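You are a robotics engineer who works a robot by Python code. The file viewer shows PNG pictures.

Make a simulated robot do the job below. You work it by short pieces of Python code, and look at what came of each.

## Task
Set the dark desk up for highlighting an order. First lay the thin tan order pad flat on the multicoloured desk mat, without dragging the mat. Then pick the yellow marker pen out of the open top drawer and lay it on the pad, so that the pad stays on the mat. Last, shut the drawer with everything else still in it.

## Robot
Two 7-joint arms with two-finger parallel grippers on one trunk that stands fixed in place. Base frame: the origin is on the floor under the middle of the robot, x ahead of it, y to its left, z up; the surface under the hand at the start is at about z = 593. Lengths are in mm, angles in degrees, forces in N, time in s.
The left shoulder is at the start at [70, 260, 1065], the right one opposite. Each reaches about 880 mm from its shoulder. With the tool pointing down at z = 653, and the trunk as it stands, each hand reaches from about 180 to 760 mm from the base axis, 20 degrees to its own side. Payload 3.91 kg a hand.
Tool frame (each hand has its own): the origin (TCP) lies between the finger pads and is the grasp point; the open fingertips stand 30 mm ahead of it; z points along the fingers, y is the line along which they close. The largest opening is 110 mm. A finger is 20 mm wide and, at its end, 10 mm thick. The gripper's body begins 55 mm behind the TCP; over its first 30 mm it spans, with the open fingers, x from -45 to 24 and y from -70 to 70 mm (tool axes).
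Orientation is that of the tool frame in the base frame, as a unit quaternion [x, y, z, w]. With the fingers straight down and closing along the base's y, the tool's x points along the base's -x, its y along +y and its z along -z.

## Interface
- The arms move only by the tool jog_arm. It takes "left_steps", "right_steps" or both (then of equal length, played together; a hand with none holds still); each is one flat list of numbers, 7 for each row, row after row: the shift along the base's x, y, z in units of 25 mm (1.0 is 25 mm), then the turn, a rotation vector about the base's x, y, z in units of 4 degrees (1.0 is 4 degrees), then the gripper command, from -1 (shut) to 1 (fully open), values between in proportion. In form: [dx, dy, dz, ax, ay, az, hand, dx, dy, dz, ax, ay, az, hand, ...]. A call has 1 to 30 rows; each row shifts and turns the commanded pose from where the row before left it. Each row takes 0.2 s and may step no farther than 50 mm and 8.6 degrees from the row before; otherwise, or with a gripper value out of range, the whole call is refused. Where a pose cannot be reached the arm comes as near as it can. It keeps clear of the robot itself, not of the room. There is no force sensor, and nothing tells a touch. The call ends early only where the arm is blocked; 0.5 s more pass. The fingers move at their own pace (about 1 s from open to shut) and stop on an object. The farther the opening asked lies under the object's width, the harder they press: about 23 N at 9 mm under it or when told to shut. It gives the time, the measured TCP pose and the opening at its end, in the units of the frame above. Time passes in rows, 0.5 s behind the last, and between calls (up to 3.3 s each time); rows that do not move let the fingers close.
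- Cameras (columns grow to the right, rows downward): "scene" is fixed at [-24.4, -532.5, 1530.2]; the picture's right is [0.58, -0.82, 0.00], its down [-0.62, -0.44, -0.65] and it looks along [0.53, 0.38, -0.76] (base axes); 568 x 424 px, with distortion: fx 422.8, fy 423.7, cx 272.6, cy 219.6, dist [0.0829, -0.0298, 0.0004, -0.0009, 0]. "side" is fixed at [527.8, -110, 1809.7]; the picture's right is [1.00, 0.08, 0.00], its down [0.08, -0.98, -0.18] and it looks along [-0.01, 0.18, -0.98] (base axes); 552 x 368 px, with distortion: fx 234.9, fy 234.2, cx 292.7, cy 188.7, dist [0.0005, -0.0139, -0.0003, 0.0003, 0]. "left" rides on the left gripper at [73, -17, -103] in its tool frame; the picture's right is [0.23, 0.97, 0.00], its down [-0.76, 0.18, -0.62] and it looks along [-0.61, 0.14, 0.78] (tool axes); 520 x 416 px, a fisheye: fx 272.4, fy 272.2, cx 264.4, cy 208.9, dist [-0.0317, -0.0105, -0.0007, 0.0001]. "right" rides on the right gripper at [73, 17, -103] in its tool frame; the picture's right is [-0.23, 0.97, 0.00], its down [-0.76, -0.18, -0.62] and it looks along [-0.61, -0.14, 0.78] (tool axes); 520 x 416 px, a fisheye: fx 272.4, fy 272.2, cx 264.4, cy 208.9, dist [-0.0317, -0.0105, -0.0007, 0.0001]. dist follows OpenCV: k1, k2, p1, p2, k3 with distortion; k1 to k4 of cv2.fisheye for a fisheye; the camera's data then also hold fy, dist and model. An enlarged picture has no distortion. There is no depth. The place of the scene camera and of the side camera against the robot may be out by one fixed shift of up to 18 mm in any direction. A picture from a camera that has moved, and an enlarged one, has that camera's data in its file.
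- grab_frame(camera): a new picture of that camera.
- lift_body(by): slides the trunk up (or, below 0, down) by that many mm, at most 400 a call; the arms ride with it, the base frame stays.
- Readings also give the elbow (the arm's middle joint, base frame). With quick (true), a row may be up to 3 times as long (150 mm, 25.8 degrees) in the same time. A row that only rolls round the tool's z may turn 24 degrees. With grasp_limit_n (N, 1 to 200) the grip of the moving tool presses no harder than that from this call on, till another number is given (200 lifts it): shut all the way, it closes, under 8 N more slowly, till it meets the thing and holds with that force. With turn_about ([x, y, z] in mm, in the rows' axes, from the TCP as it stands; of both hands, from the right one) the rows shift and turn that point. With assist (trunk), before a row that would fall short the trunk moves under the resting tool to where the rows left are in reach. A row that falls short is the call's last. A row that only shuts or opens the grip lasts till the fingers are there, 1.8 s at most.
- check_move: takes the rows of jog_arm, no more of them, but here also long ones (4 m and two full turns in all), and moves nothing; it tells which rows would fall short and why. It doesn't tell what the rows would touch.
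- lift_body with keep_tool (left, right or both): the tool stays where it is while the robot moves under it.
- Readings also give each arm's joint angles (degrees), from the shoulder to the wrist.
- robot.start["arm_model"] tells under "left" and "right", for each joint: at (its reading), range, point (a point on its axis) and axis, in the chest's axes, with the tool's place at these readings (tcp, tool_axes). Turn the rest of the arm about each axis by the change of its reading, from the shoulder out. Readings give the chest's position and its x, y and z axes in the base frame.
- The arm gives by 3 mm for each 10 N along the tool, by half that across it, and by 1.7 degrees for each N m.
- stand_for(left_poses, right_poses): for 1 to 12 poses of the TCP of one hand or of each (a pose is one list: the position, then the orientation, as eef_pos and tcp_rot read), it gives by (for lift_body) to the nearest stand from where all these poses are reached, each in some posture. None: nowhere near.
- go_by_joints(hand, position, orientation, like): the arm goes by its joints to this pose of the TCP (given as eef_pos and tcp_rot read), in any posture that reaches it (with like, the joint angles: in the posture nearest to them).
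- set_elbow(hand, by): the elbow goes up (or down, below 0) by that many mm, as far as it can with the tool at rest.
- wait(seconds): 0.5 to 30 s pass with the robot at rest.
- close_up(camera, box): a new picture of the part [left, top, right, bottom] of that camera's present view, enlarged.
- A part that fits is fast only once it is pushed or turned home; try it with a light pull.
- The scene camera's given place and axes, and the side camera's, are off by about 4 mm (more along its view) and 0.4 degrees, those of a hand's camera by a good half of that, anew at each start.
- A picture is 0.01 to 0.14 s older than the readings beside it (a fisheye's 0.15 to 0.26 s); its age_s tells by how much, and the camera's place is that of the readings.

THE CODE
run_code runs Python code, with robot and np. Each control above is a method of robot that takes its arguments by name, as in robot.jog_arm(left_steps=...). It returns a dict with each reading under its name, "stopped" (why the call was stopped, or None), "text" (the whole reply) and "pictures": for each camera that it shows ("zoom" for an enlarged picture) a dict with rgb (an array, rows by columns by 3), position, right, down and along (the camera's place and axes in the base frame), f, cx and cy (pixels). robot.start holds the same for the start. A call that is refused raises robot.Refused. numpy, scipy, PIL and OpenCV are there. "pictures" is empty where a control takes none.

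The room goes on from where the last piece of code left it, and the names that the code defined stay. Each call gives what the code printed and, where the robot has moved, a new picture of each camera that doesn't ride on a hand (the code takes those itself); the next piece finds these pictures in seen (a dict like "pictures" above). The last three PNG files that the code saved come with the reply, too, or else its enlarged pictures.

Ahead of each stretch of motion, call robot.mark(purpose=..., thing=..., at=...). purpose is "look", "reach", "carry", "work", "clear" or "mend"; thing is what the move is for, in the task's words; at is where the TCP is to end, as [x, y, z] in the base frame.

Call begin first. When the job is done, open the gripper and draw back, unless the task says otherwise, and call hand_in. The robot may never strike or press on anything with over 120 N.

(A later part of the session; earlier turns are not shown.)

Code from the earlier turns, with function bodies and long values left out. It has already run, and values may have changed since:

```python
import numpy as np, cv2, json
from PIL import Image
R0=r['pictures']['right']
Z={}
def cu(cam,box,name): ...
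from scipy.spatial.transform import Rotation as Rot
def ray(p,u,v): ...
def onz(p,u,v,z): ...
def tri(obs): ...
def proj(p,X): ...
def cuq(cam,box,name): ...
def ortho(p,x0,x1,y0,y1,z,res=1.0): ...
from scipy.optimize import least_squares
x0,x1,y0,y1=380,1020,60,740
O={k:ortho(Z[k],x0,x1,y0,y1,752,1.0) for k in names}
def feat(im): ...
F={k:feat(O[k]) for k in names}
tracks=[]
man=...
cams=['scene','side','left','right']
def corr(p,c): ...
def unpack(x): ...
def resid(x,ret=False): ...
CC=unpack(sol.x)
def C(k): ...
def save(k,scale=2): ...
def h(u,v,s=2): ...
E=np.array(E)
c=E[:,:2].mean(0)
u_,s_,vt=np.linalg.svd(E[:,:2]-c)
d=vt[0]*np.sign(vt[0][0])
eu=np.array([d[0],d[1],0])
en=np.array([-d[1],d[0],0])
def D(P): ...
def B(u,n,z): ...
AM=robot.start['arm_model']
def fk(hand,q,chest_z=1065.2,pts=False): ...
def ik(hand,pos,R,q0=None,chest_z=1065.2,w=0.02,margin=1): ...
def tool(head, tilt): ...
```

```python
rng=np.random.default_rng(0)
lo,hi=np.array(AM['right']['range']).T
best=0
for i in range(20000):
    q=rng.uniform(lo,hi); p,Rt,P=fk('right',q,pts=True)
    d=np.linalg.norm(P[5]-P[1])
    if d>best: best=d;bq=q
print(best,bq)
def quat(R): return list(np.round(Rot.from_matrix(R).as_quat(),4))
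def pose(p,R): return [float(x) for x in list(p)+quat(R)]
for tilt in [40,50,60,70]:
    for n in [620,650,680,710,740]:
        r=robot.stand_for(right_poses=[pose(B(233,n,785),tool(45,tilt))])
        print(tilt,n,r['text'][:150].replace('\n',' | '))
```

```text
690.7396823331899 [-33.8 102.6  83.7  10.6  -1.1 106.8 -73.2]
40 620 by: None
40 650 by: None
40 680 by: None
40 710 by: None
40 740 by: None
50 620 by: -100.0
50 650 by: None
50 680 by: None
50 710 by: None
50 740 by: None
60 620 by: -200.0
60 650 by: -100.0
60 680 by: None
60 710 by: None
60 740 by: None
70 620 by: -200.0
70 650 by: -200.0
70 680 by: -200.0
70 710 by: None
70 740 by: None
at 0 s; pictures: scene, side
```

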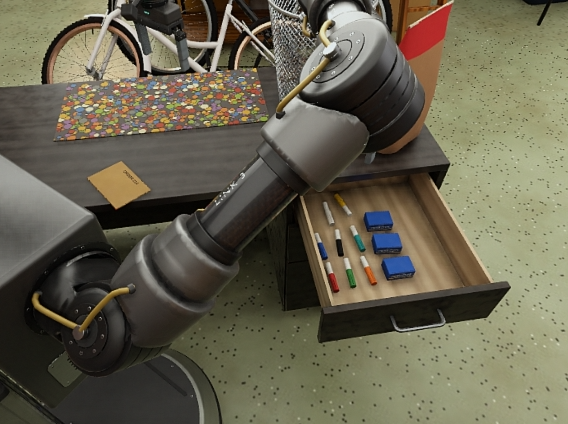

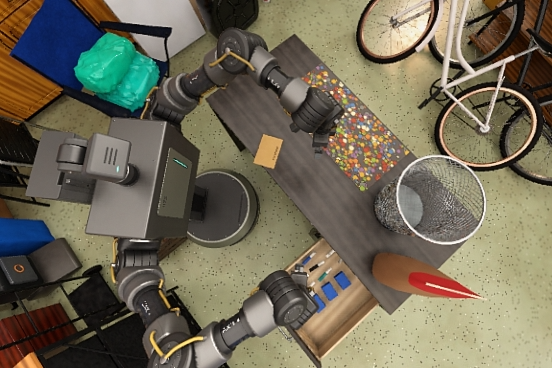

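```python
cuq('scene',[110,0,220,82],'s_lg'); save('s_lg')
cuq('side',[275,75,355,160],'t_lg'); save('t_lg')
cuq('scene',[290,110,460,235],'s_edge'); save('s_edge')
```

```text
at 0 s; pictures: s_lg.png, t_lg.png, s_edge.png
```

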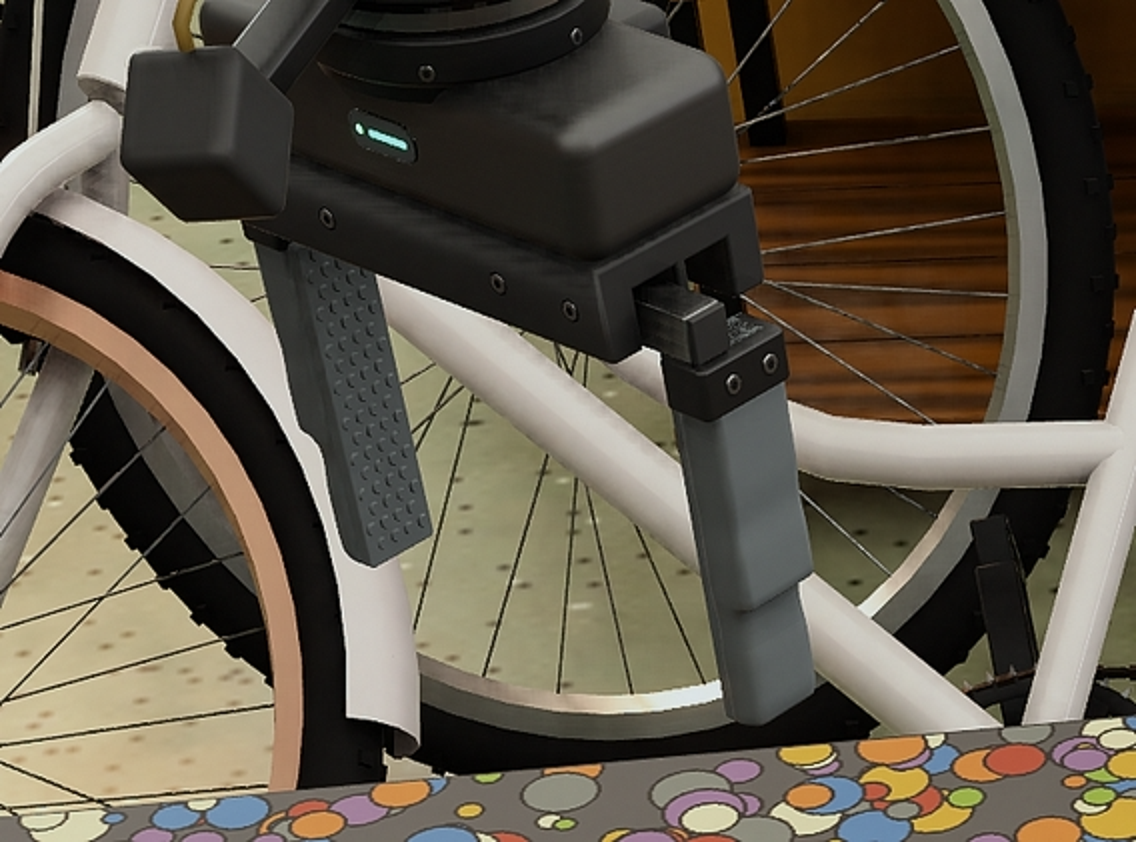

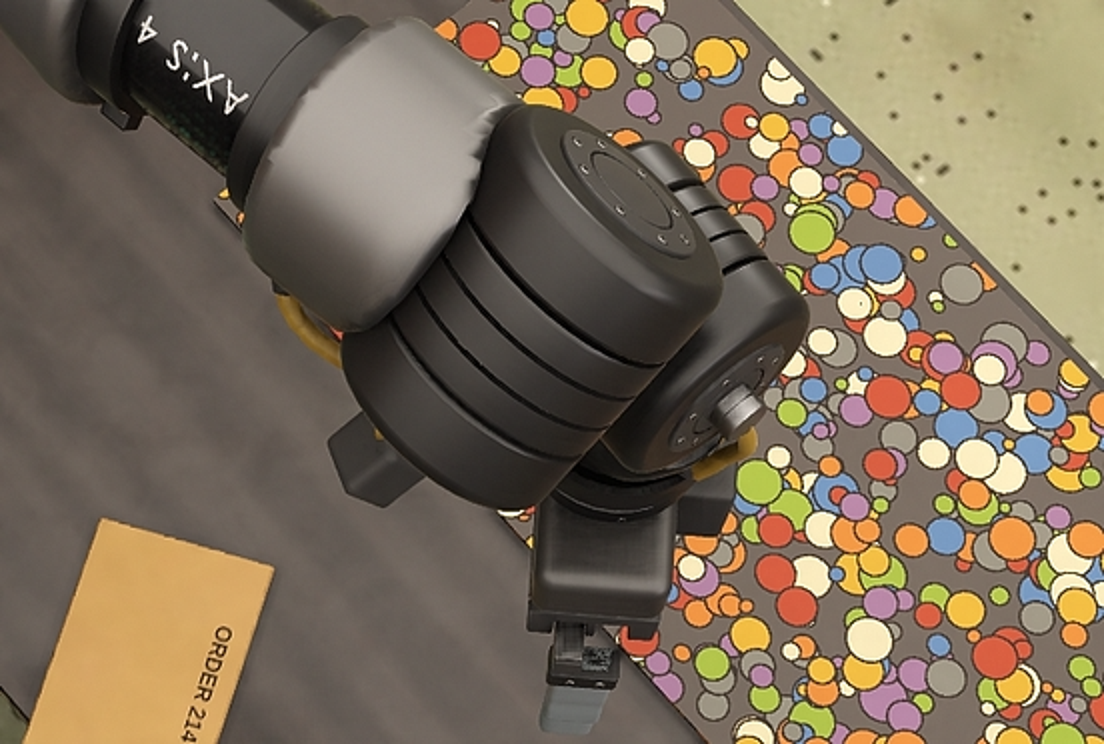

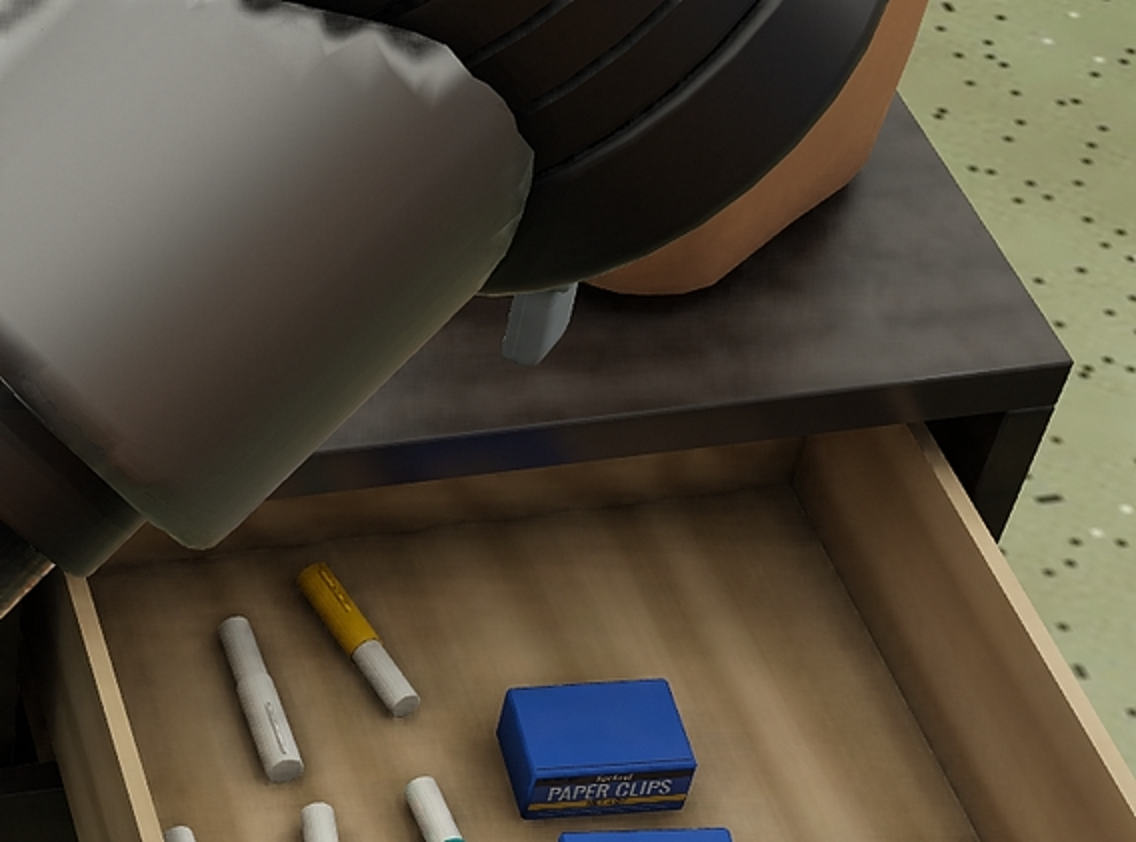

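```python
pa=B(733.8,366,602); pb=B(714.6,449,602); pd=(pb-pa)/np.linalg.norm(pb-pa); print(pa,pb,np.degrees(np.arctan2(pd[1],pd[0])))
def toolr(head,tilt,roll=0):
    ax=np.array([np.cos(np.radians(head)),np.sin(np.radians(head)),0])
    return Rot.from_rotvec(ax*np.radians(roll)).as_matrix()@tool(head,tilt)
for head in [58,48,40]:
  for tilt in [25,35,45]:
    for roll in [0,10]:
        R=toolr(head,tilt,roll); g=pa+pd*16; p=g-R[:,2]*17
        r=robot.stand_for(right_poses=[pose(p,R)])
        o=[]
        for cz in [765,865,965]:
            q,e,a=ik('right',p,R,chest_z=cz); o.append((round(e),round(a)))
        print(head,tilt,roll,D(p-190*R[:,2]),r['text'][:100].replace('\n',' | '),o,q)
```

```text
[ 778.8 -256.6  602. ] [ 823.6 -184.2  602. ] 58.27923927233518
58 25 0 [749.5 296.3 789.6] by: None [(0, 0), (0, 0), (4, 1)] [  80.5    6.2 -146.    11.7  -15.4   56.7   93.5]
58 25 10 [781.3 303.4 786.8] by: None [(10, 4), (10, 3), (19, 5)] [  79.8    7.7 -146.    10.8   -9.8   63.   101.2]
58 35 0 [756.4 265.8 771.6] by: None [(0, 0), (0, 0), (0, 0)] [  80.7   12.2 -136.9   19.5   -9.7   51.4   91.3]
58 35 10 [785.1 272.3 769. ] by: None [(0, 0), (2, 0), (13, 3)] [  77.3   10.8 -140.3   10.5   -0.1   62.1  105.1]
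58 45 0 [762.5 238.8 748.4] by: -300.0 [(0, 0), (0, 0), (0, 0)] [  78.5   18.  -123.6   25.3   -9.6   46.9   82.8]
58 45 10 [787.3 244.4 746.1] by: None [(0, 0), (0, 0), (9, 2)] [  74.5   13.3 -128.6   10.5   -0.1   60.8   98.6]
48 25 0 [734.4 294.2 789.6] by: None [(0, 0), (0, 0), (0, 0)] [  84.6    8.4 -144.9   22.9  -17.4   46.8  102.1]
48 25 10 [766.9 295.8 786.8] by: None [(3, 1), (3, 1), (11, 3)] [  79.7    7.4 -146.    10.9  -10.1   60.4  110. ]
48 35 0 [735.9 263.  771.6] by: -300.0 [(0, 0), (0, 0), (0, 0)] [  84.8   17.4 -128.9   35.8  -18.8   34.1   91.7]
48 35 10 [765.3 264.4 769. ] by: None [(0, 0), (0, 0), (2, 1)] [  77.2   10.5 -140.3   10.8   -0.6   58.4  112.9]
48 45 0 [737.2 235.4 748.4] by: -300.0 [(0, 0), (0, 0), (0, 0)] [  81.6   23.9 -120.7   42.5  -11.7   28.7   88.2]
48 45 10 [762.6 236.6 746.1] by: -300.0 [(0, 0), (0, 0), (0, 0)] [  78.    18.3 -120.4   25.1  -12.2   46.5   93.5]
40 25 0 [722.2 294.5 789.6] by: -200.0 [(0, 0), (0, 0), (0, 0)] [  86.7   10.1 -138.9   29.8  -24.7   37.5  103.5]
40 25 10 [754.6 291.5 786.8] by: None [(0, 0), (0, 0), (5, 1)] [  79.8    7.  -146.    11.1  -11.4   58.   116.4]
40 35 0 [719.3 263.4 771.6] by: -300.0 [(0, 0), (0, 0), (0, 0)] [  86.3   19.6 -126.9   43.5  -20.7   24.1   97.9]
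40 35 10 [748.6 260.7 769. ] by: -300.0 [(0, 0), (0, 0), (0, 0)] [  82.4   15.5 -127.9   27.6  -18.7   42.4  102.1]
40 45 0 [716.8 235.8 748.4] by: -300.0 [(0, 0), (0, 0), (0, 0)] [  83.2   25.9 -121.5   50.7  -11.4   17.4   95.3]
40 45 10 [742.1 233.5 746.1] by: -300.0 [(0, 0), (0, 0), (0, 0)] [  80.1   23.8 -116.6   39.9  -14.5   31.    97. ]
at 0 s; pictures: scene, side
```

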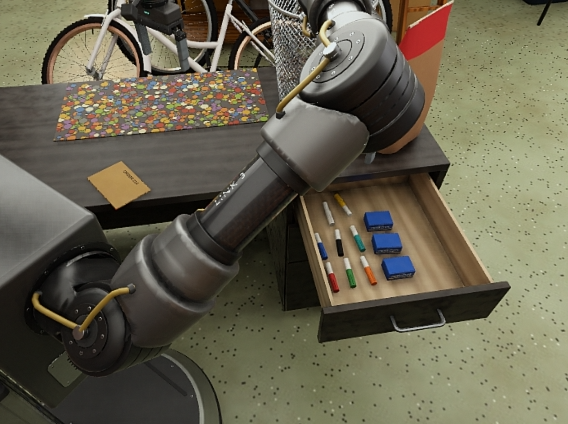

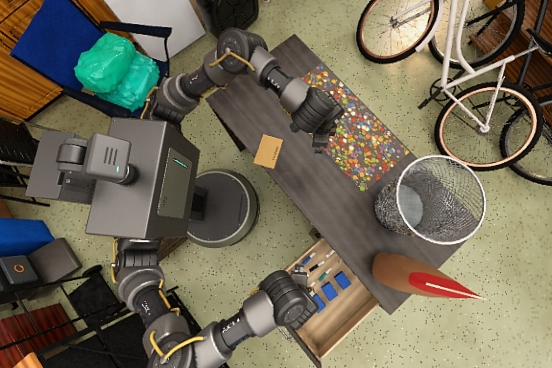

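```python
from scipy.spatial.transform import Slerp
st={}
def upd(r):
    for hnd in ['left','right']:
        if hnd+'_eef_pos' in r:
            st[hnd]=dict(p=np.array(r[hnd+'_eef_pos'],float),R=Rot.from_quat(r[hnd+'_tcp_rot']).as_matrix(),w=r[hnd+'_gripper_width'],q=np.array(r[hnd+'_joint angles']),el=np.array(r[hnd+'_elbow']))
    if 'chest position' in r: st['cz']=r['chest position'][2]
upd(robot.start)
def g(w): return float(np.clip(w/55-1,-1,1))
def rows_from(p0,R0,P,Rs,G):
    out=[]
    for p,R,gg in zip(P,Rs,G):
        out+=list((p-p0)/25)+list(np.degrees(Rot.from_matrix(R@R0.T).as_rotvec())/4)+[gg]
        p0,R0=p,R
    return [float(x) for x in out]
def ease(n):
    t=np.arange(1,n+1)/n
    return 0.35*t+0.65*(0.5-0.5*np.cos(np.pi*t))
def bez(pts,s):
    pts=[np.array(p,float) for p in pts]
    while len(pts)>1: pts=[a*(1-s)+b*s for a,b in zip(pts[:-1],pts[1:])]
    return pts[0]
def path(p0,R0,ctrl,R1,n,g0,g1=None,rs=(0,1)):
    pts=[p0]+list(ctrl); ss=np.linspace(0,1,400); PP=np.array([bez(pts,s) for s in ss])
    L=np.r_[0,np.cumsum(np.linalg.norm(np.diff(PP,axis=0),axis=1))]+ss*1e-6; e=ease(n)
    P=[np.array([np.interp(x*L[-1],L,PP[:,k]) for k in range(3)]) for x in e]
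    sl=Slerp([0,1],Rot.from_matrix([R0,R1])); Rs=list(sl(np.clip((e-rs[0])/(rs[1]-rs[0]),0,1)).as_matrix())
    G=[g0 if g1 is None else g0+(g1-g0)*min(1,2*x) for x in e]
    return P,Rs,G
def lim(rows):
    a=np.array(rows).reshape(-1,7); return len(a),round(25*np.linalg.norm(a[:,:3],axis=1).max(),1),round(4*np.linalg.norm(a[:,3:6],axis=1).max(),1)
padc=np.mean([onz(C('s_pad'),*a,753) for a in [(264.5,100),(110,179),(240,316.5),(399.5,232)]],0); print(padc)
for cz in [1065,865,815]:
    q=st['left']['q']
    for nm,p,R in [('pad',np.r_[padc[:2],779],tool(-101.7,0)),('mat',B(90,750,785),tool(-44.7,0))]:
        q,e,a=ik('left',p,R,q0=q,chest_z=cz); print(cz,nm,q,round(e),round(a),fk('left',q,cz,True)[2][3])
P,Rs,G=path(st['left']['p'],st['left']['R'],[np.r_[padc[:2],980],np.r_[padc[:2],840]],tool(-101.7,0),18,1)
rows=rows_from(st['left']['p'],st['left']['R'],P,Rs,G); print(lim(rows))
ex=rows_from(P[-1],Rs[-1],[np.r_[padc[:2],779],np.r_[padc[:2],820],B(90,750,820),B(90,750,785)],[Rs[-1],Rs[-1],tool(-44.7,0),tool(-44.7,0)],[1]*4)
print(robot.check_move(left_steps=rows+ex)['text'])
```

```text
[395.8 235.6 753. ]
1065 pad [ 108.6   32.7 -123.3  132.2  -62.6   -3.2   82.5] 0 0 [ 390.3  442.6 1154.8]
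1065 mat [ 106.7   40.9 -132.8   70.8  -63.6   21.9   75.6] 0 0 [ 363.8  490.8 1131.2]
865 pad [ 135.7   36.1 -112.5  131.7  -70.    30.9   82.1] 0 0 [ 303.2  460.2 1087.8]
865 mat [ 129.3   32.2 -146.    65.2  -75.4   42.6   67.4] 0 0 [ 340.6  447.2 1054.1]
815 pad [ 141.8   35.6 -111.5  127.4  -72.8   39.    78.1] 0 0 [ 279.1  456.9 1063.2]
815 mat [ 131.6   29.3 -146.    58.3  -83.    46.    59.5] 2 1 [ 339.7  430.1 1020.8]
(18, np.float64(23.5), np.float64(7.7))
every row is in reach
at 0 s; pictures: scene, side
```

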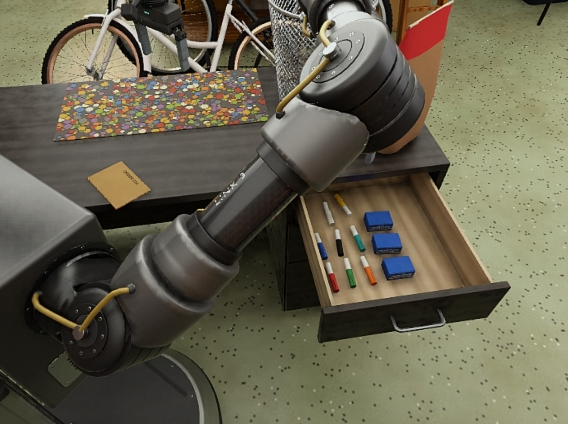

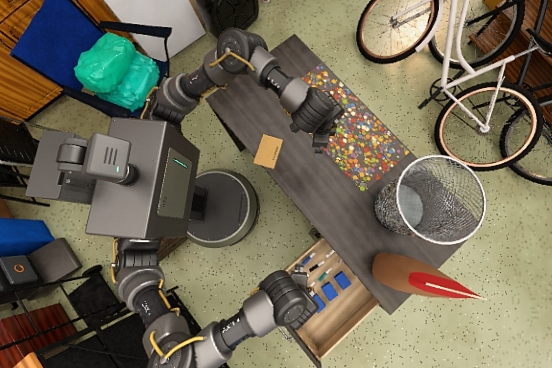

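```python
tgt=np.r_[padc[:2],825]
P,Rs,G=path(st['left']['p'],st['left']['R'],[np.r_[padc[:2],960],tgt],tool(-101.7,0),17,1)
rows=rows_from(st['left']['p'],st['left']['R'],P,Rs,G); print(lim(rows))
robot.mark(purpose='reach',thing='order pad',at=[float(x) for x in tgt])
r=robot.jog_arm(left_steps=rows); upd(r); print(r['text'])
cmdL=(P[-1],Rs[-1])
L1=robot.grab_frame(camera='left')['pictures']['left']; L1['cam']='left'; Z['L1']=L1; save('L1')
```

```text
(17, np.float64(25.6), np.float64(8.2))
clock: 3.8
left_eef_pos: [395.9, 234.2, 824.4]
left_tcp_rot: [0.776, 0.631, -0.001, -0.001]
left_gripper_width: 110.2
left_joint angles: [115.6, 33.2, -121.6, 134.4, -63.4, 4.1, 84.4]
left_elbow: [374.6, 445.3, 1194.8]
right_eef_pos: [564.1, -287.9, 1039.6]
right_tcp_rot: [0.0, 1.0, 0.0, -0.001]
right_gripper_width: 109.9
right_joint angles: [132.4, 25.2, -123.8, 82.1, -83.6, 39.0, 137.6]
right_elbow: [341.3, -399.0, 1295.5]
left joints allow a turn about the tool's z of: [250.0, -80.0]
trunk travel left (down, up): [-575.0, 365.0]
chest position: [-0.5, -0.0, 1065.6]
chest axes: [[1.0, 0.0, -0.0004], [0.0, 1.0, 0.0], [0.0004, 0.0, 1.0]]
at 4 s; pictures: scene, side, L1.png
```

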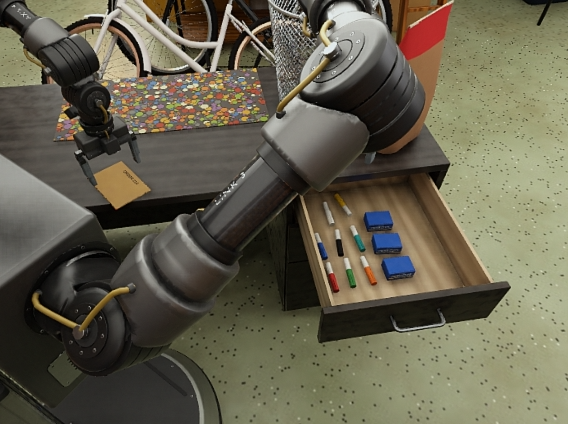

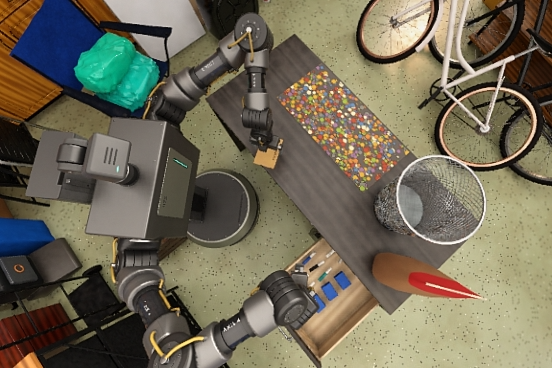

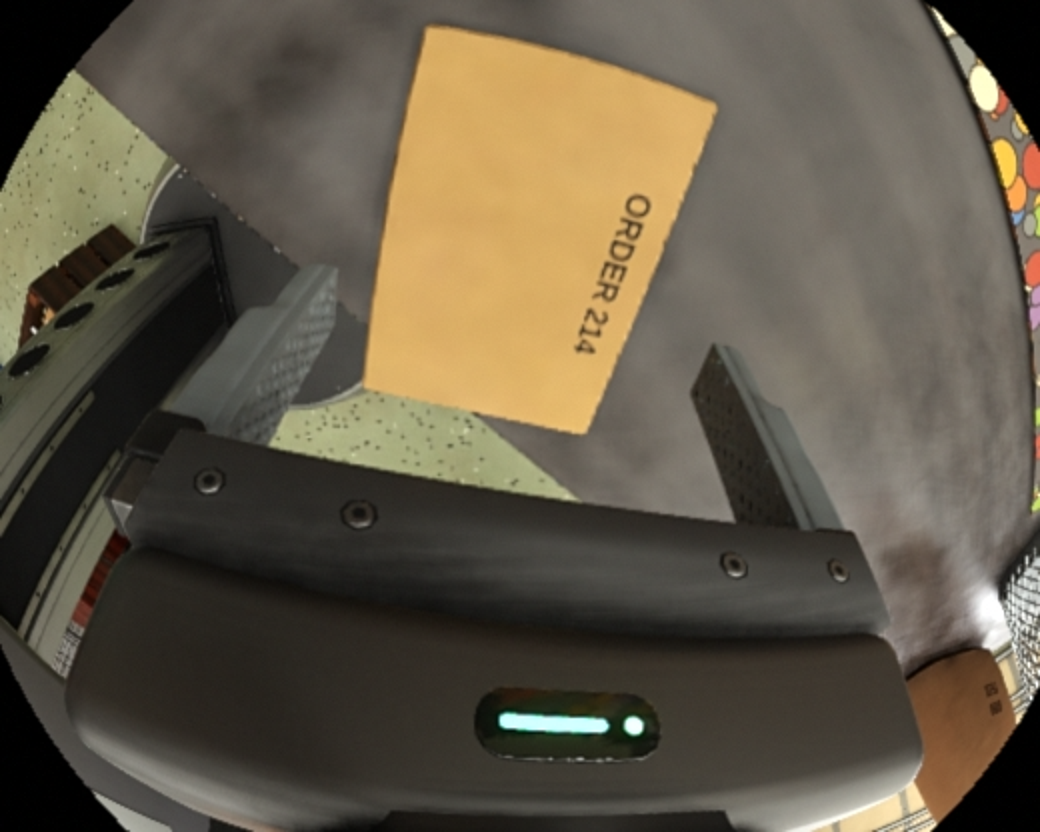

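```python
cuq('left',[165,5,375,225],'L1p'); save('L1p')
cuq('left',[130,110,380,220],'L1f'); save('L1f')
cuq('scene',[75,140,165,215],'s1'); save('s1')
print({a:b for a,b in Z['L1p'].items() if a!='rgb'})
```

```text
{'position': array([394.2, 309.5, 927.1]), 'right': array([ 1.,  0., -0.]), 'down': array([ 0. , -0.8,  0.6]), 'along': array([ 0. , -0.6, -0.8]), 'f': 462.3, 'cx': 244.0, 'cy': 490.7, 'age_s': 0.233, 'cam': 'left'}
at 4 s; pictures: L1p.png, L1f.png, s1.png
```

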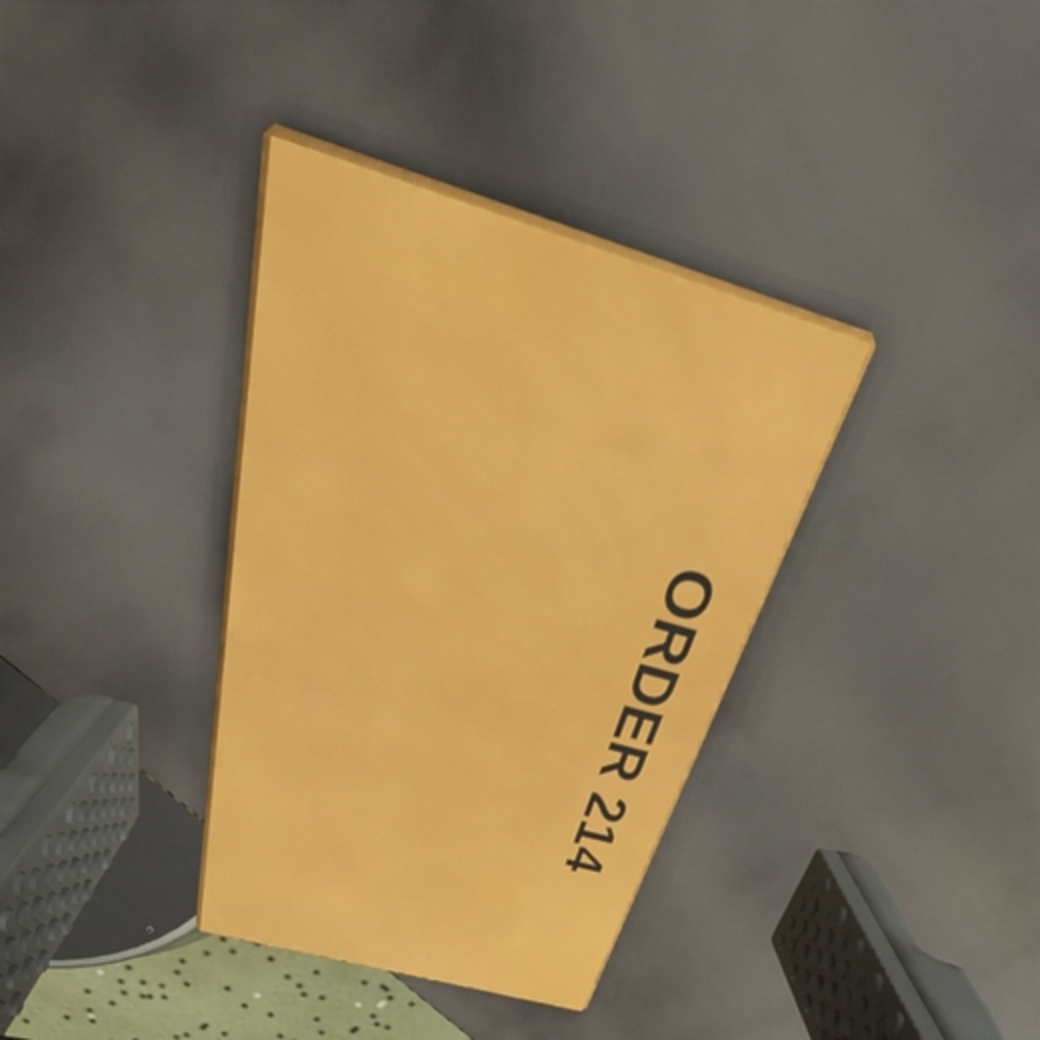

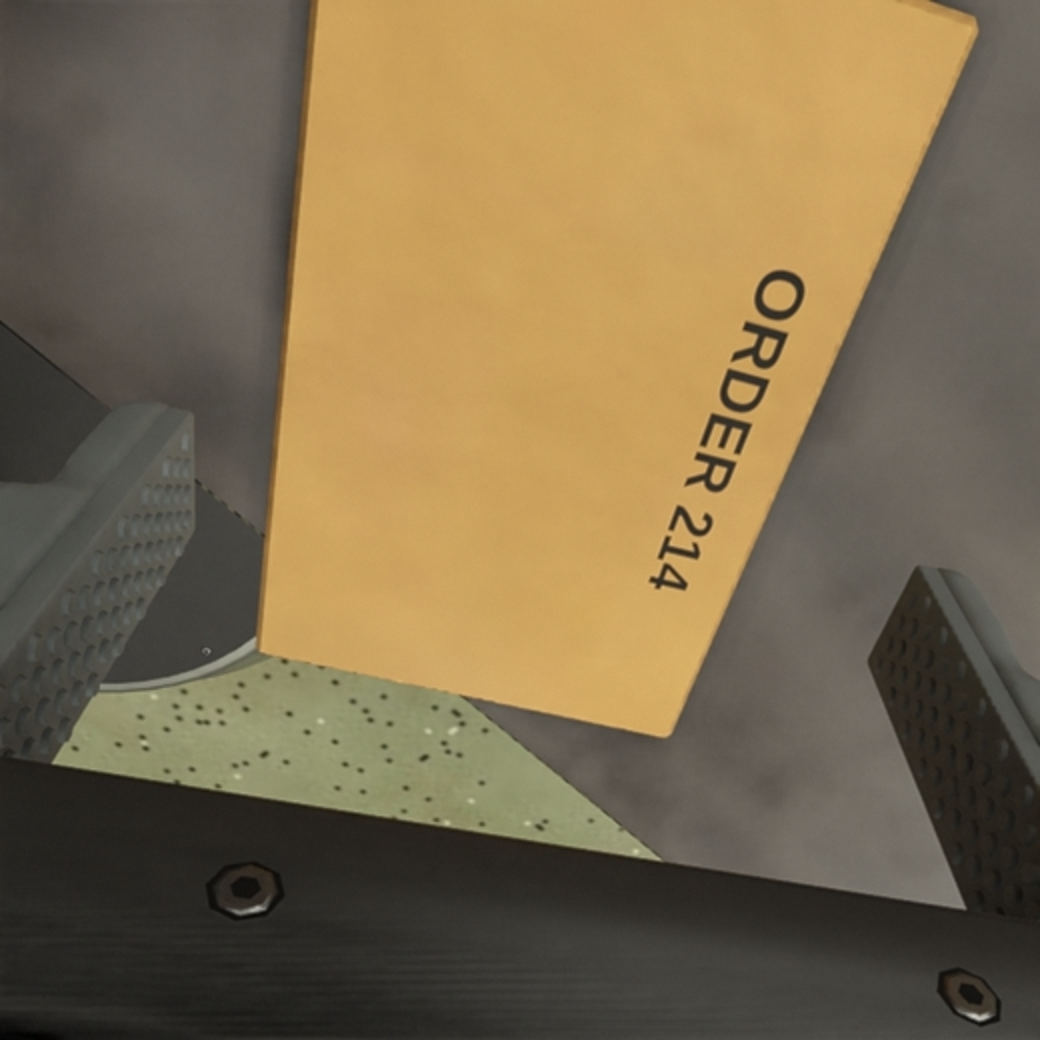

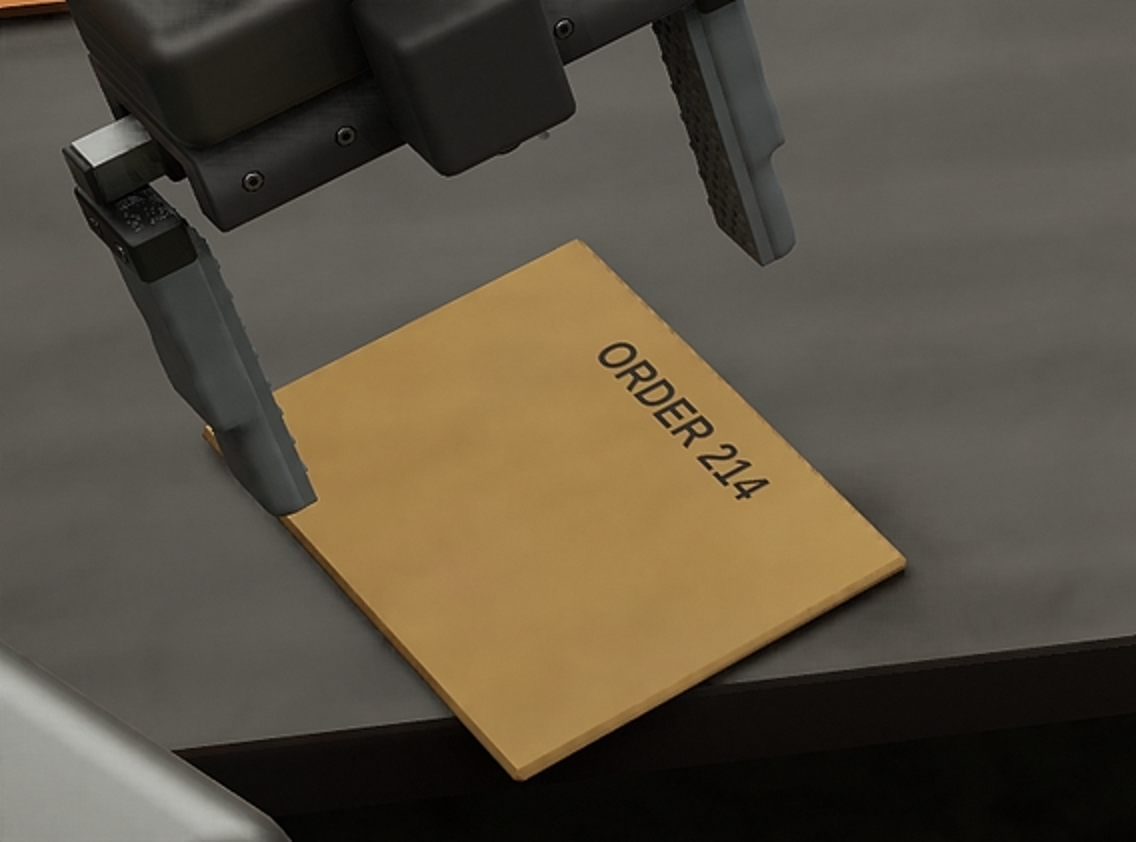

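```python
def corr2(p,c):
    q=dict(p)
    if p['cam'] in ('left','right'):
        A=np.array([p['right'],p['down'],p['along']]).T
        c=np.r_[A@c[:3],A@c[3:6]]
    return corr(p,c)
def tp(hand,v,s=None):
    s=s or st[hand]; return s['p']+s['R']@np.array(v,float)
sL1=dict(st['left'])
for k,uv,v in [('L1f',(193,415),(10,-55.1,30)),('L1f',(194,524),(-10,-55.1,30)),('L1f',(920,567),(10,55.1,30)),('L1f',(868,661),(-10,55.1,30))]:
    o,d=ray(Z[k],*h(*uv)); ot=sL1['R'].T@(o-sL1['p']); dt=sL1['R'].T@d; print(v, ot+dt*(30-ot[2])/dt[2])
for uv in [(763,266),(316,500),(720,229)]:
    o,d=ray(C('s1'),*h(*uv)); ot=sL1['R'].T@(o-sL1['p']); dt=sL1['R'].T@d; print(ot+dt*(30-ot[2])/dt[2])
print(tri([(Z['L1p'],*h(689,594)),(Z['l_pad2'],*h(708,165))]))
print(tri([(Z['L1p'],*h(689,594)),(C('s1'),*h(617,356))]))
print(tri([(Z['L1p'],*h(869,344)),(Z['l_pad2'],*h(869,442))]))
```

```text
(10, -55.1, 30) [  9.4 -56.2  30. ]
(-10, -55.1, 30) [ -7.9 -56.1  30. ]
(10, 55.1, 30) [10.2 53.3 30. ]
(-10, 55.1, 30) [-8.3 52.9 30. ]
[-11.7  59.2  30. ]
[-12.2 -52.4  30. ]
[ 6.  58.6 30. ]
(array([432. , 260.1, 746.9]), [0.1767821973162213, 0.17678219731635567])
(array([433.9, 260.1, 750.6]), [2.771825200054364, 2.771825200054322])
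(array([454.7, 299.6, 748.2]), [0.7118960482100203, 0.7118960482100308])
at 4 s; pictures: none, as the robot has not moved
```

```python
man2=[[('L1p',h(689,594)),('l_pad2',h(708,165)),('s1',h(617,356))],
[('L1p',h(869,344)),('l_pad2',h(869,442)),('s1',h(578,241)),('t_pad',(350,113.5))],
[('L1p',h(273,137)),('l_mat',(133.5,167)),('s_pad',(110,179)),('t_pad',(239,82.5))],
[('L1p',h(204,929)),('s1',h(520,766)),('t_pad',(183,244))],
[('L1p',h(580,1008)),('s1',h(899,558)),('t_pad',(296.5,276))]]
cuq('left',[460,20,520,230],'L1m')
# mat matches for the new view
Om=feat(ortho(Z['L1m'],x0,x1,y0,y1,750,1.0))
tr2=[]
for r in range(47,O['s_mat'].shape[0]-47,35):
  for c in range(47,O['s_mat'].shape[1]-47,35):
    t=F['s_mat'][r-22:r+23,c-22:c+23]
    if t[...,1:].std()<9: continue
    m=cv2.matchTemplate(Om[r-47:r+48,c-47:c+48],t,cv2.TM_CCOEFF_NORMED); _,mx,_,loc=cv2.minMaxLoc(m)
    if mx>0.85 and 0<loc[0]<50 and 0<loc[1]<50:
        i,j=loc[1],loc[0]
        dx=(m[i,j-1]-m[i,j+1])/(2*(m[i,j-1]-2*m[i,j]+m[i,j+1])); dy=(m[i-1,j]-m[i+1,j])/(2*(m[i-1,j]-2*m[i,j]+m[i+1,j]))
        tr2.append(('mat',[('s_mat',proj(Z['s_mat'],[x0+c,y1-r,752])[0]),('L1m',proj(Z['L1m'],[x0+c+j+dx-25,y1-(r+i+dy-25),750])[0])]))
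print(len(tr2))
tracks=[t for t in tracks if t[0]=='mat'][::2]+tr2[::2]+[('free',[(k,np.array(uv,float)) for k,uv in m]) for m in man[:6]]+[('pad',[(k,np.array(uv,float)) for k,uv in m]) for m in man2]
sL0=dict(p=np.array([599.4,203.4,1040.0]),R=tool(0,0)); sR0=dict(p=np.array([563.7,-287.8,1040.0]),R=tool(0,0))
known=[('L1f',h(193,415),tp('left',(9,-55,30),sL1)),('L1f',h(194,524),tp('left',(-9,-55,30),sL1)),('L1f',h(920,567),tp('left',(9,55,30),sL1)),('L1f',h(868,661),tp('left',(-9,55,30),sL1)),
('s1',h(763,266),tp('left',(-9,55,30),sL1)),('s1',h(316,500),tp('left',(-9,-55,30),sL1)),
('s_lg',h(374,566),tp('left',(9,55,30),sL0)),('s_lg',h(431,535),tp('left',(-9,55,30),sL0))]
R0['cam']='right';Z['R0']=R0
known+=[('R0',h(717,281),tp('right',(9,55,30),sR0)),('R0',h(719,330),tp('right',(-9,55,30),sR0)),('R0',h(340,359),tp('right',(9,-55,30),sR0)),('R0',h(362,406),tp('right',(-9,-55,30),sR0))]
def resid(x,ret=False):
    C_=unpack(x); Q={k:corr2(Z[k],C_[Z[k]['cam']]) for k in set([o[0] for t in tracks for o in t[1]]+[k[0] for k in known])}
    out=[];pts=[]
    for kind,ob in tracks:
        if kind in('mat','pad'):
            P=np.array([onz(Q[k],*uv,x[27 if kind=='mat' else 28]) for k,uv in ob]); out+=list(((P-P.mean(0))[:,:2]/(1.0 if kind=='mat' else 0.6)).ravel()); pts.append(P.mean(0))
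        else:
            X,e=tri([(Q[k],*uv) for k,uv in ob]); pts.append(X)
            for k,uv in ob:
                o,d=ray(Q[k],*uv); out+=list(np.cross(d,X-o)/1.5)
    kr=[]
    for k,uv,X in known:
        o,d=ray(Q[k],*uv); kr.append(np.cross(d,X-o)); out+=list(kr[-1]/0.6)
    for i,c in enumerate(cams):
        sp,sr=(3,0.3) if i<2 else (1.5,0.2)
        out+=list(x[6*i:6*i+3]/sp)+list(x[6*i+3:6*i+6]/sr)
    out+=list(x[24:27]/10)
    return (np.array(out),pts,kr) if ret else np.array(out)
xx=np.zeros(29); xx[27:]=750
sol=least_squares(resid,xx,loss='soft_l1',x_scale=[1,1,1,.1,.1,.1]*4+[1,1,1,1,1])
np.set_printoptions(precision=2,suppress=True)
CC=unpack(sol.x); print(CC,sol.x[24:]); r_,pts,kr=resid(sol.x,True); print(r_.std()); print(np.array(pts[-11:])); print(np.linalg.norm(kr,axis=1))
cov=np.linalg.inv(sol.jac.T@sol.jac); print('sd z',np.sqrt(np.diag(cov)[27:]))
def C(k): return corr2(Z[k],CC[Z[k]['cam']])
```

```text
13
{'scene': array([  5.72, -23.46,   2.94,   0.35,   0.06,   0.55]), 'side': array([  9.56, -18.43,  -5.04,   0.5 ,   0.03,   0.09]), 'left': array([-0.58,  1.65, -4.66, -0.07,  0.3 ,  0.09]), 'right': array([-0.62, -4.55, -0.74,  0.09,  0.38, -0.06])} [  7.2  -20.07  -0.87 754.03 751.3 ]
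0.9340442546628259
[[ 567.11 -314.93  599.58]
 [ 606.37 -345.65  599.19]
 [ 639.68 -380.13  599.39]
 [ 634.68 -236.28  600.55]
 [ 676.16 -273.81  599.64]
 [ 716.83 -307.14  601.51]
 [ 431.66  261.68  751.3 ]
 [ 454.19  301.48  751.3 ]
 [ 359.29  321.68  751.3 ]
 [ 329.26  179.39  751.3 ]
 [ 422.82  158.74  751.3 ]]
[2.48 2.35 0.95 0.78 0.63 2.49 0.88 0.99 0.27 1.73 0.56 0.72]
sd z [0.84 0.71]
at 4 s; pictures: 073_zoom.png
```

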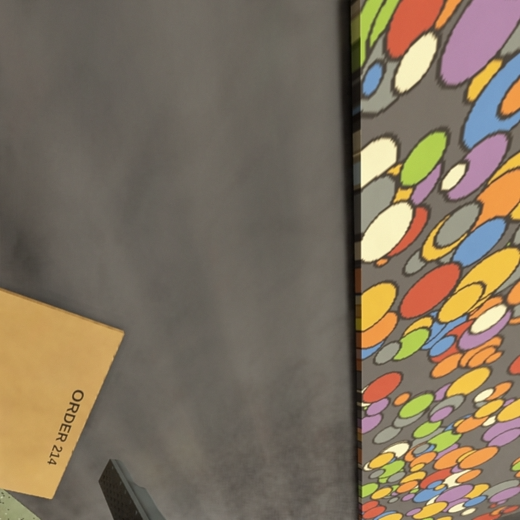

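```python
kn=[('L1f',h(193,415),sL1,(1,-1)),('L1f',h(194,524),sL1,(-1,-1)),('L1f',h(920,567),sL1,(1,1)),('L1f',h(868,661),sL1,(-1,1)),
('s1',h(763,266),sL1,(-1,1)),('s1',h(316,500),sL1,(-1,-1)),('s1',h(720,229),sL1,(1,1)),
('s_lg',h(374,566),sL0,(1,1)),('s_lg',h(431,535),sL0,(-1,1)),
('R0',h(717,281),sR0,(1,1)),('R0',h(719,330),sR0,(-1,1)),('R0',h(340,359),sR0,(1,-1)),('R0',h(362,406),sR0,(-1,-1))]
def resid(x,ret=False):
    C_=unpack(x); Q={k:corr2(Z[k],C_[Z[k]['cam']]) for k in set([o[0] for t in tracks for o in t[1]]+[k[0] for k in kn])}
    for k in Q:
        if k.startswith('L1'): Q[k]=corr(Q[k],x[32:38])
    out=[];pts=[]
    for kind,ob in tracks:
        if kind in('mat','pad'):
            P=np.array([onz(Q[k],*uv,x[27 if kind=='mat' else 28]) for k,uv in ob]); out+=list(((P-P.mean(0))[:,:2]/(1.0 if kind=='mat' else 0.6)).ravel()); pts.append(P.mean(0))
        else:
            X,e=tri([(Q[k],*uv) for k,uv in ob]); pts.append(X)
            for k,uv in ob:
                o,d=ray(Q[k],*uv); out+=list(np.cross(d,X-o)/1.5)
    kr=[]
    for k,uv,s,(a,b) in kn:
        X=tp('left',(a*x[29],b*x[30],x[31]),s)+(x[32:35] if s is sL1 else 0)
        o,d=ray(Q[k],*uv); kr.append(np.cross(d,X-o)); out+=list(kr[-1]/(0.7 if k!='R0' else 2))
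    for i,c in enumerate(cams):
        sp,sr=(np.array([4,4,4]),0.3) if i<2 else (np.array([1.5,1.5,3]),0.2)
        out+=list(x[6*i:6*i+3]/sp)+list(x[6*i+3:6*i+6]/sr)
    out+=list(x[24:27]/10)+list((x[29:32]-[9,55.5,30])/[1,1,1])+list(x[32:35]/0.7)+list(x[35:38]/0.1)
    return (np.array(out),pts,kr) if ret else np.array(out)
xx=np.zeros(38); xx[27:29]=750; xx[29:32]=[9,55.5,30]
sol=least_squares(resid,xx,loss='soft_l1',x_scale=[1,1,1,.1,.1,.1]*4+[1]*11+[.1]*3)
CC=unpack(sol.x); print(CC,sol.x[24:]); r_,pts,kr=resid(sol.x,True); print(r_.std()); print(np.array(pts[-11:])); print(np.linalg.norm(kr,axis=1))
def tot(P,s): return s['R'].T@(np.array(P)-s['p'])
zp=sol.x[28]
for uv in [(264,131),(875,342),(587,1005),(197,927)]: print(tot(onz(C('L1p'),*h(*uv),zp-2),sL1))
```

```text
{'scene': array([  1.99, -13.79,   2.92,   0.16,  -0.03,   0.13]), 'side': array([  8.12, -11.37,  -4.63,   0.12,   0.03,  -0.21]), 'left': array([-0.72,  1.42, -4.47, -0.14, -0.01,  0.26]), 'right': array([ 0.27, -3.94, -4.06,  0.14,  0.09,  0.05])} [  4.41 -11.88  -0.71 756.4  754.03   9.2   56.1   30.34  -0.68  -1.08
   3.54  -0.02  -0.25   1.25]
0.7173028413884414
[[ 563.97 -314.53  604.93]
 [ 603.67 -345.16  602.87]
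 [ 636.68 -379.71  603.2 ]
 [ 632.09 -236.82  605.27]
 [ 673.69 -274.28  603.21]
 [ 714.07 -307.75  605.18]
 [ 432.73  260.69  754.03]
 [ 455.22  300.25  754.03]
 [ 360.71  320.34  754.03]
 [ 330.4   178.57  754.03]
 [ 423.83  158.08  754.03]]
[1.22 0.82 1.6  1.05 0.72 0.57 1.28 0.52 0.08 0.76 1.48 0.7  0.94]
[ 80.03 -52.45  72.5 ]
[76.81 44.67 72.23]
[-66.24  39.73  72.28]
[-63.96 -57.31  72.55]
at 4 s; pictures: none, as the robot has not moved
```

```python
np.set_printoptions(precision=4,suppress=True)
for k in ['L1p','L1','l_pad2']: print(k,{a:b for a,b in Z[k].items() if a!='rgb'})
np.set_printoptions(precision=2,suppress=True)
def ang(a,b): d=b-a; return round(float(np.degrees(np.arctan2(d[1],d[0]))),2),round(float(np.linalg.norm(d)),1)
for k,uvs in [('L1p',[h(273,137),h(869,344),h(580,1008),h(204,929)]),('L1',[h(430,30),h(715,107),h(584,433),h(366,387)]),('s_pad',[(110,179),(264.5,100),(399.5,232),(240,316.5)]),('t_pad',[(239,82.5),(350,113.5),(296.5,276),(183,244)])]:
    Q=[onz(Z[k],*uv,750) for uv in uvs]; print(k,np.array(Q)[:,:2].ravel(),ang(Q[0],Q[1]),ang(Q[3],Q[2]),ang(Q[3],Q[0]),ang(Q[2],Q[1]))
Q=[onz(Z['L1p'],*h(*uv),746) for uv in [(0,657),(55,700),(200,820),(392,973),(470,1039)]]; print(np.array(Q),ang(Q[0],Q[-1]))
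Q=[onz(Z['s1'],*h(*uv),746) for uv in [(175,750),(1135,635)]]; print(np.array(Q),ang(Q[0],Q[-1]))
ims=[ortho(Z[k],290,490,130,360,750,0.5) for k in ['L1p','s1','l_matall']]
Image.fromarray(np.hstack(ims)).save('o.png')
```

```text
L1p {'position': array([394.2, 309.5, 927.1]), 'right': array([ 0.9997,  0.0242, -0.0049]), 'down': array([ 0.0219, -0.7833,  0.6212]), 'along': array([ 0.0112, -0.6212, -0.7837]), 'f': 462.3, 'cx': 244.0, 'cy': 490.7, 'age_s': 0.233, 'cam': 'left'}
L1 {'position': array([394.2, 309.5, 927.1]), 'right': array([ 0.9997,  0.0242, -0.0049]), 'down': array([ 0.0219, -0.7833,  0.6212]), 'along': array([ 0.0112, -0.6212, -0.7837]), 'f': 272.4, 'cx': 264.4, 'cy': 208.9, 'fy': 272.2, 'dist': array([-0.0317, -0.0105, -0.0007,  0.0001]), 'model': 'fisheye', 'age_s': 0.233, 'cam': 'left'}
l_pad2 {'position': array([ 525.9,  186.2, 1142.6]), 'right': array([-0.2276,  0.9738, -0.0005]), 'down': array([0.7619, 0.1784, 0.6226]), 'along': array([ 0.6063,  0.1413, -0.7825]), 'f': 834.0, 'cx': 57.3, 'cy': 1047.0, 'age_s': 0.248, 'cam': 'left'}
L1p [362.48 321.17 453.63 299.17 419.78 161.44 329.73 183.06] (-13.57, 93.8) (-13.5, 92.6) (76.66, 141.9) (76.19, 141.8)
L1 [362.58 320.48 453.62 299.24 420.18 161.79 329.25 183.66] (-13.13, 93.5) (-13.52, 93.5) (76.31, 140.8) (76.32, 141.5)
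s_pad [359.03 329.67 454.26 309.39 423.23 166.58 330.42 189.79] (-12.02, 97.4) (-14.04, 95.7) (78.44, 142.8) (77.74, 146.1)
t_pad [350.58 331.67 445.66 312.17 414.94 169.29 319.7  188.42] (-11.59, 97.1) (-11.36, 97.1) (77.84, 146.5) (77.86, 146.2)
[[299.12 244.49 746.  ]
 [307.61 236.05 746.  ]
 [332.29 209.58 746.  ]
 [372.78 168.1  746.  ]
 [392.39 146.67 746.  ]] (-46.37, 135.2)
[[290.42 258.04 746.  ]
 [438.3  109.47 746.  ]] (-45.13, 209.6)
at 4 s; pictures: o.png
```

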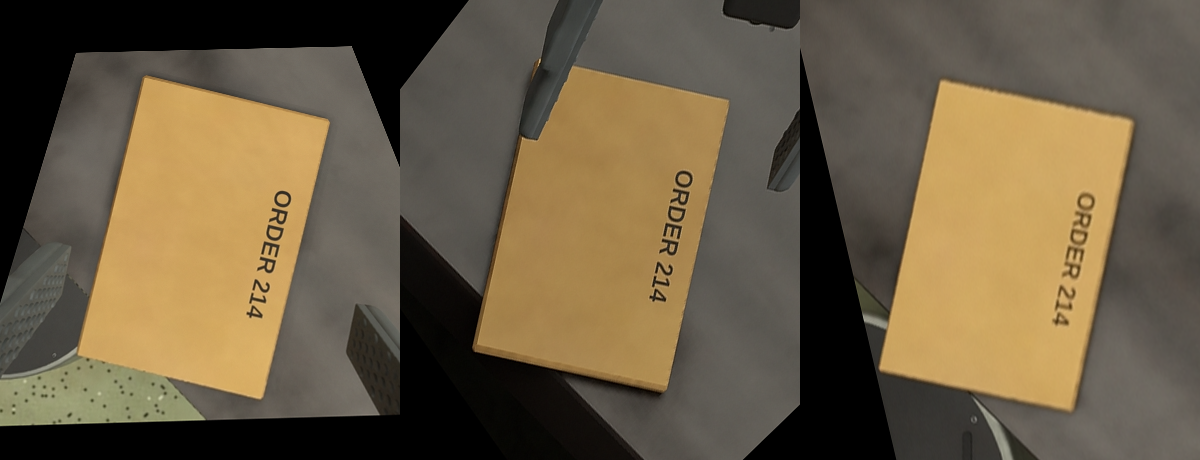

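```python
def ontz(p,uv,s,zt):
    o,d=ray(p,*uv); ot=s['R'].T@(o-s['p']); dt=s['R'].T@d; return ot+dt*(zt-ot[2])/dt[2]
Q=np.array([ontz(C('L1p'),h(*uv),sL1,75.5) for uv in [(264,131),(875,342),(587,1005),(197,927)]]); print(Q,Q.mean(0))
Ft=np.array([ontz(C('L1f'),h(*uv),sL1,30.3) for uv in [(193,415),(194,524),(920,567),(868,661)]]); print(Ft,Ft.mean(0))
dv=(Q[0]+Q[1]-Q[2]-Q[3]); yaw=np.degrees(np.arctan2(dv[1],dv[0])); print(yaw)
off=Q.mean(0)-Ft.mean(0)
tgt=sL1['p']+sL1['R']@np.array([off[0],off[1],0]); tgt[2]=787
Rt=tool(-101.8-yaw,0); print(tgt)
cur=cmdL
P,Rs,G=path(cur[0],cur[1],[np.r_[tgt[:2],810],tgt],Rt,5,1)
rows=rows_from(cur[0],cur[1],P,Rs,G); print(lim(rows))
robot.mark(purpose='reach',thing='order pad',at=[float(tgt[0]),float(tgt[1]),776.0])
r=robot.jog_arm(left_steps=rows); upd(r); print(r['text'][:250]); cmdL=(P[-1],Rs[-1])
sL2=dict(st['left'])
cuq('left',[140,5,400,260],'L2p'); save('L2p')
cuq('scene',[80,150,160,212],'s2'); save('s2')
```

```text
[[ 80.12 -53.02  75.5 ]
 [ 76.84  45.82  75.5 ]
 [-68.77  40.77  75.5 ]
 [-66.24 -57.94  75.5 ]] [ 5.49 -6.09 75.5 ]
[[  8.55 -58.46  30.3 ]
 [ -9.44 -58.43  30.3 ]
 [  8.72  55.09  30.3 ]
 [-10.49  54.59  30.3 ]] [-0.66 -1.8  30.3 ]
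1.9571843179611272
[392.95 241.1  787.  ]
(5, np.float64(10.5), np.float64(0.6))
clock: 5.2
left_eef_pos: [392.6, 242.0, 787.0]
left_tcp_rot: [0.787, 0.616, -0.002, -0.002]
left_gripper_width: 110.2
left_joint angles: [109.8, 33.6, -123.3, 133.3, -63.0, -2.1, 80.3]
left_elbow: [388.5, 446.7, 1161.8]
right_eef_pos: [564.0, -287.8,
at 5 s; pictures: scene, side, L2p.png, s2.png
```

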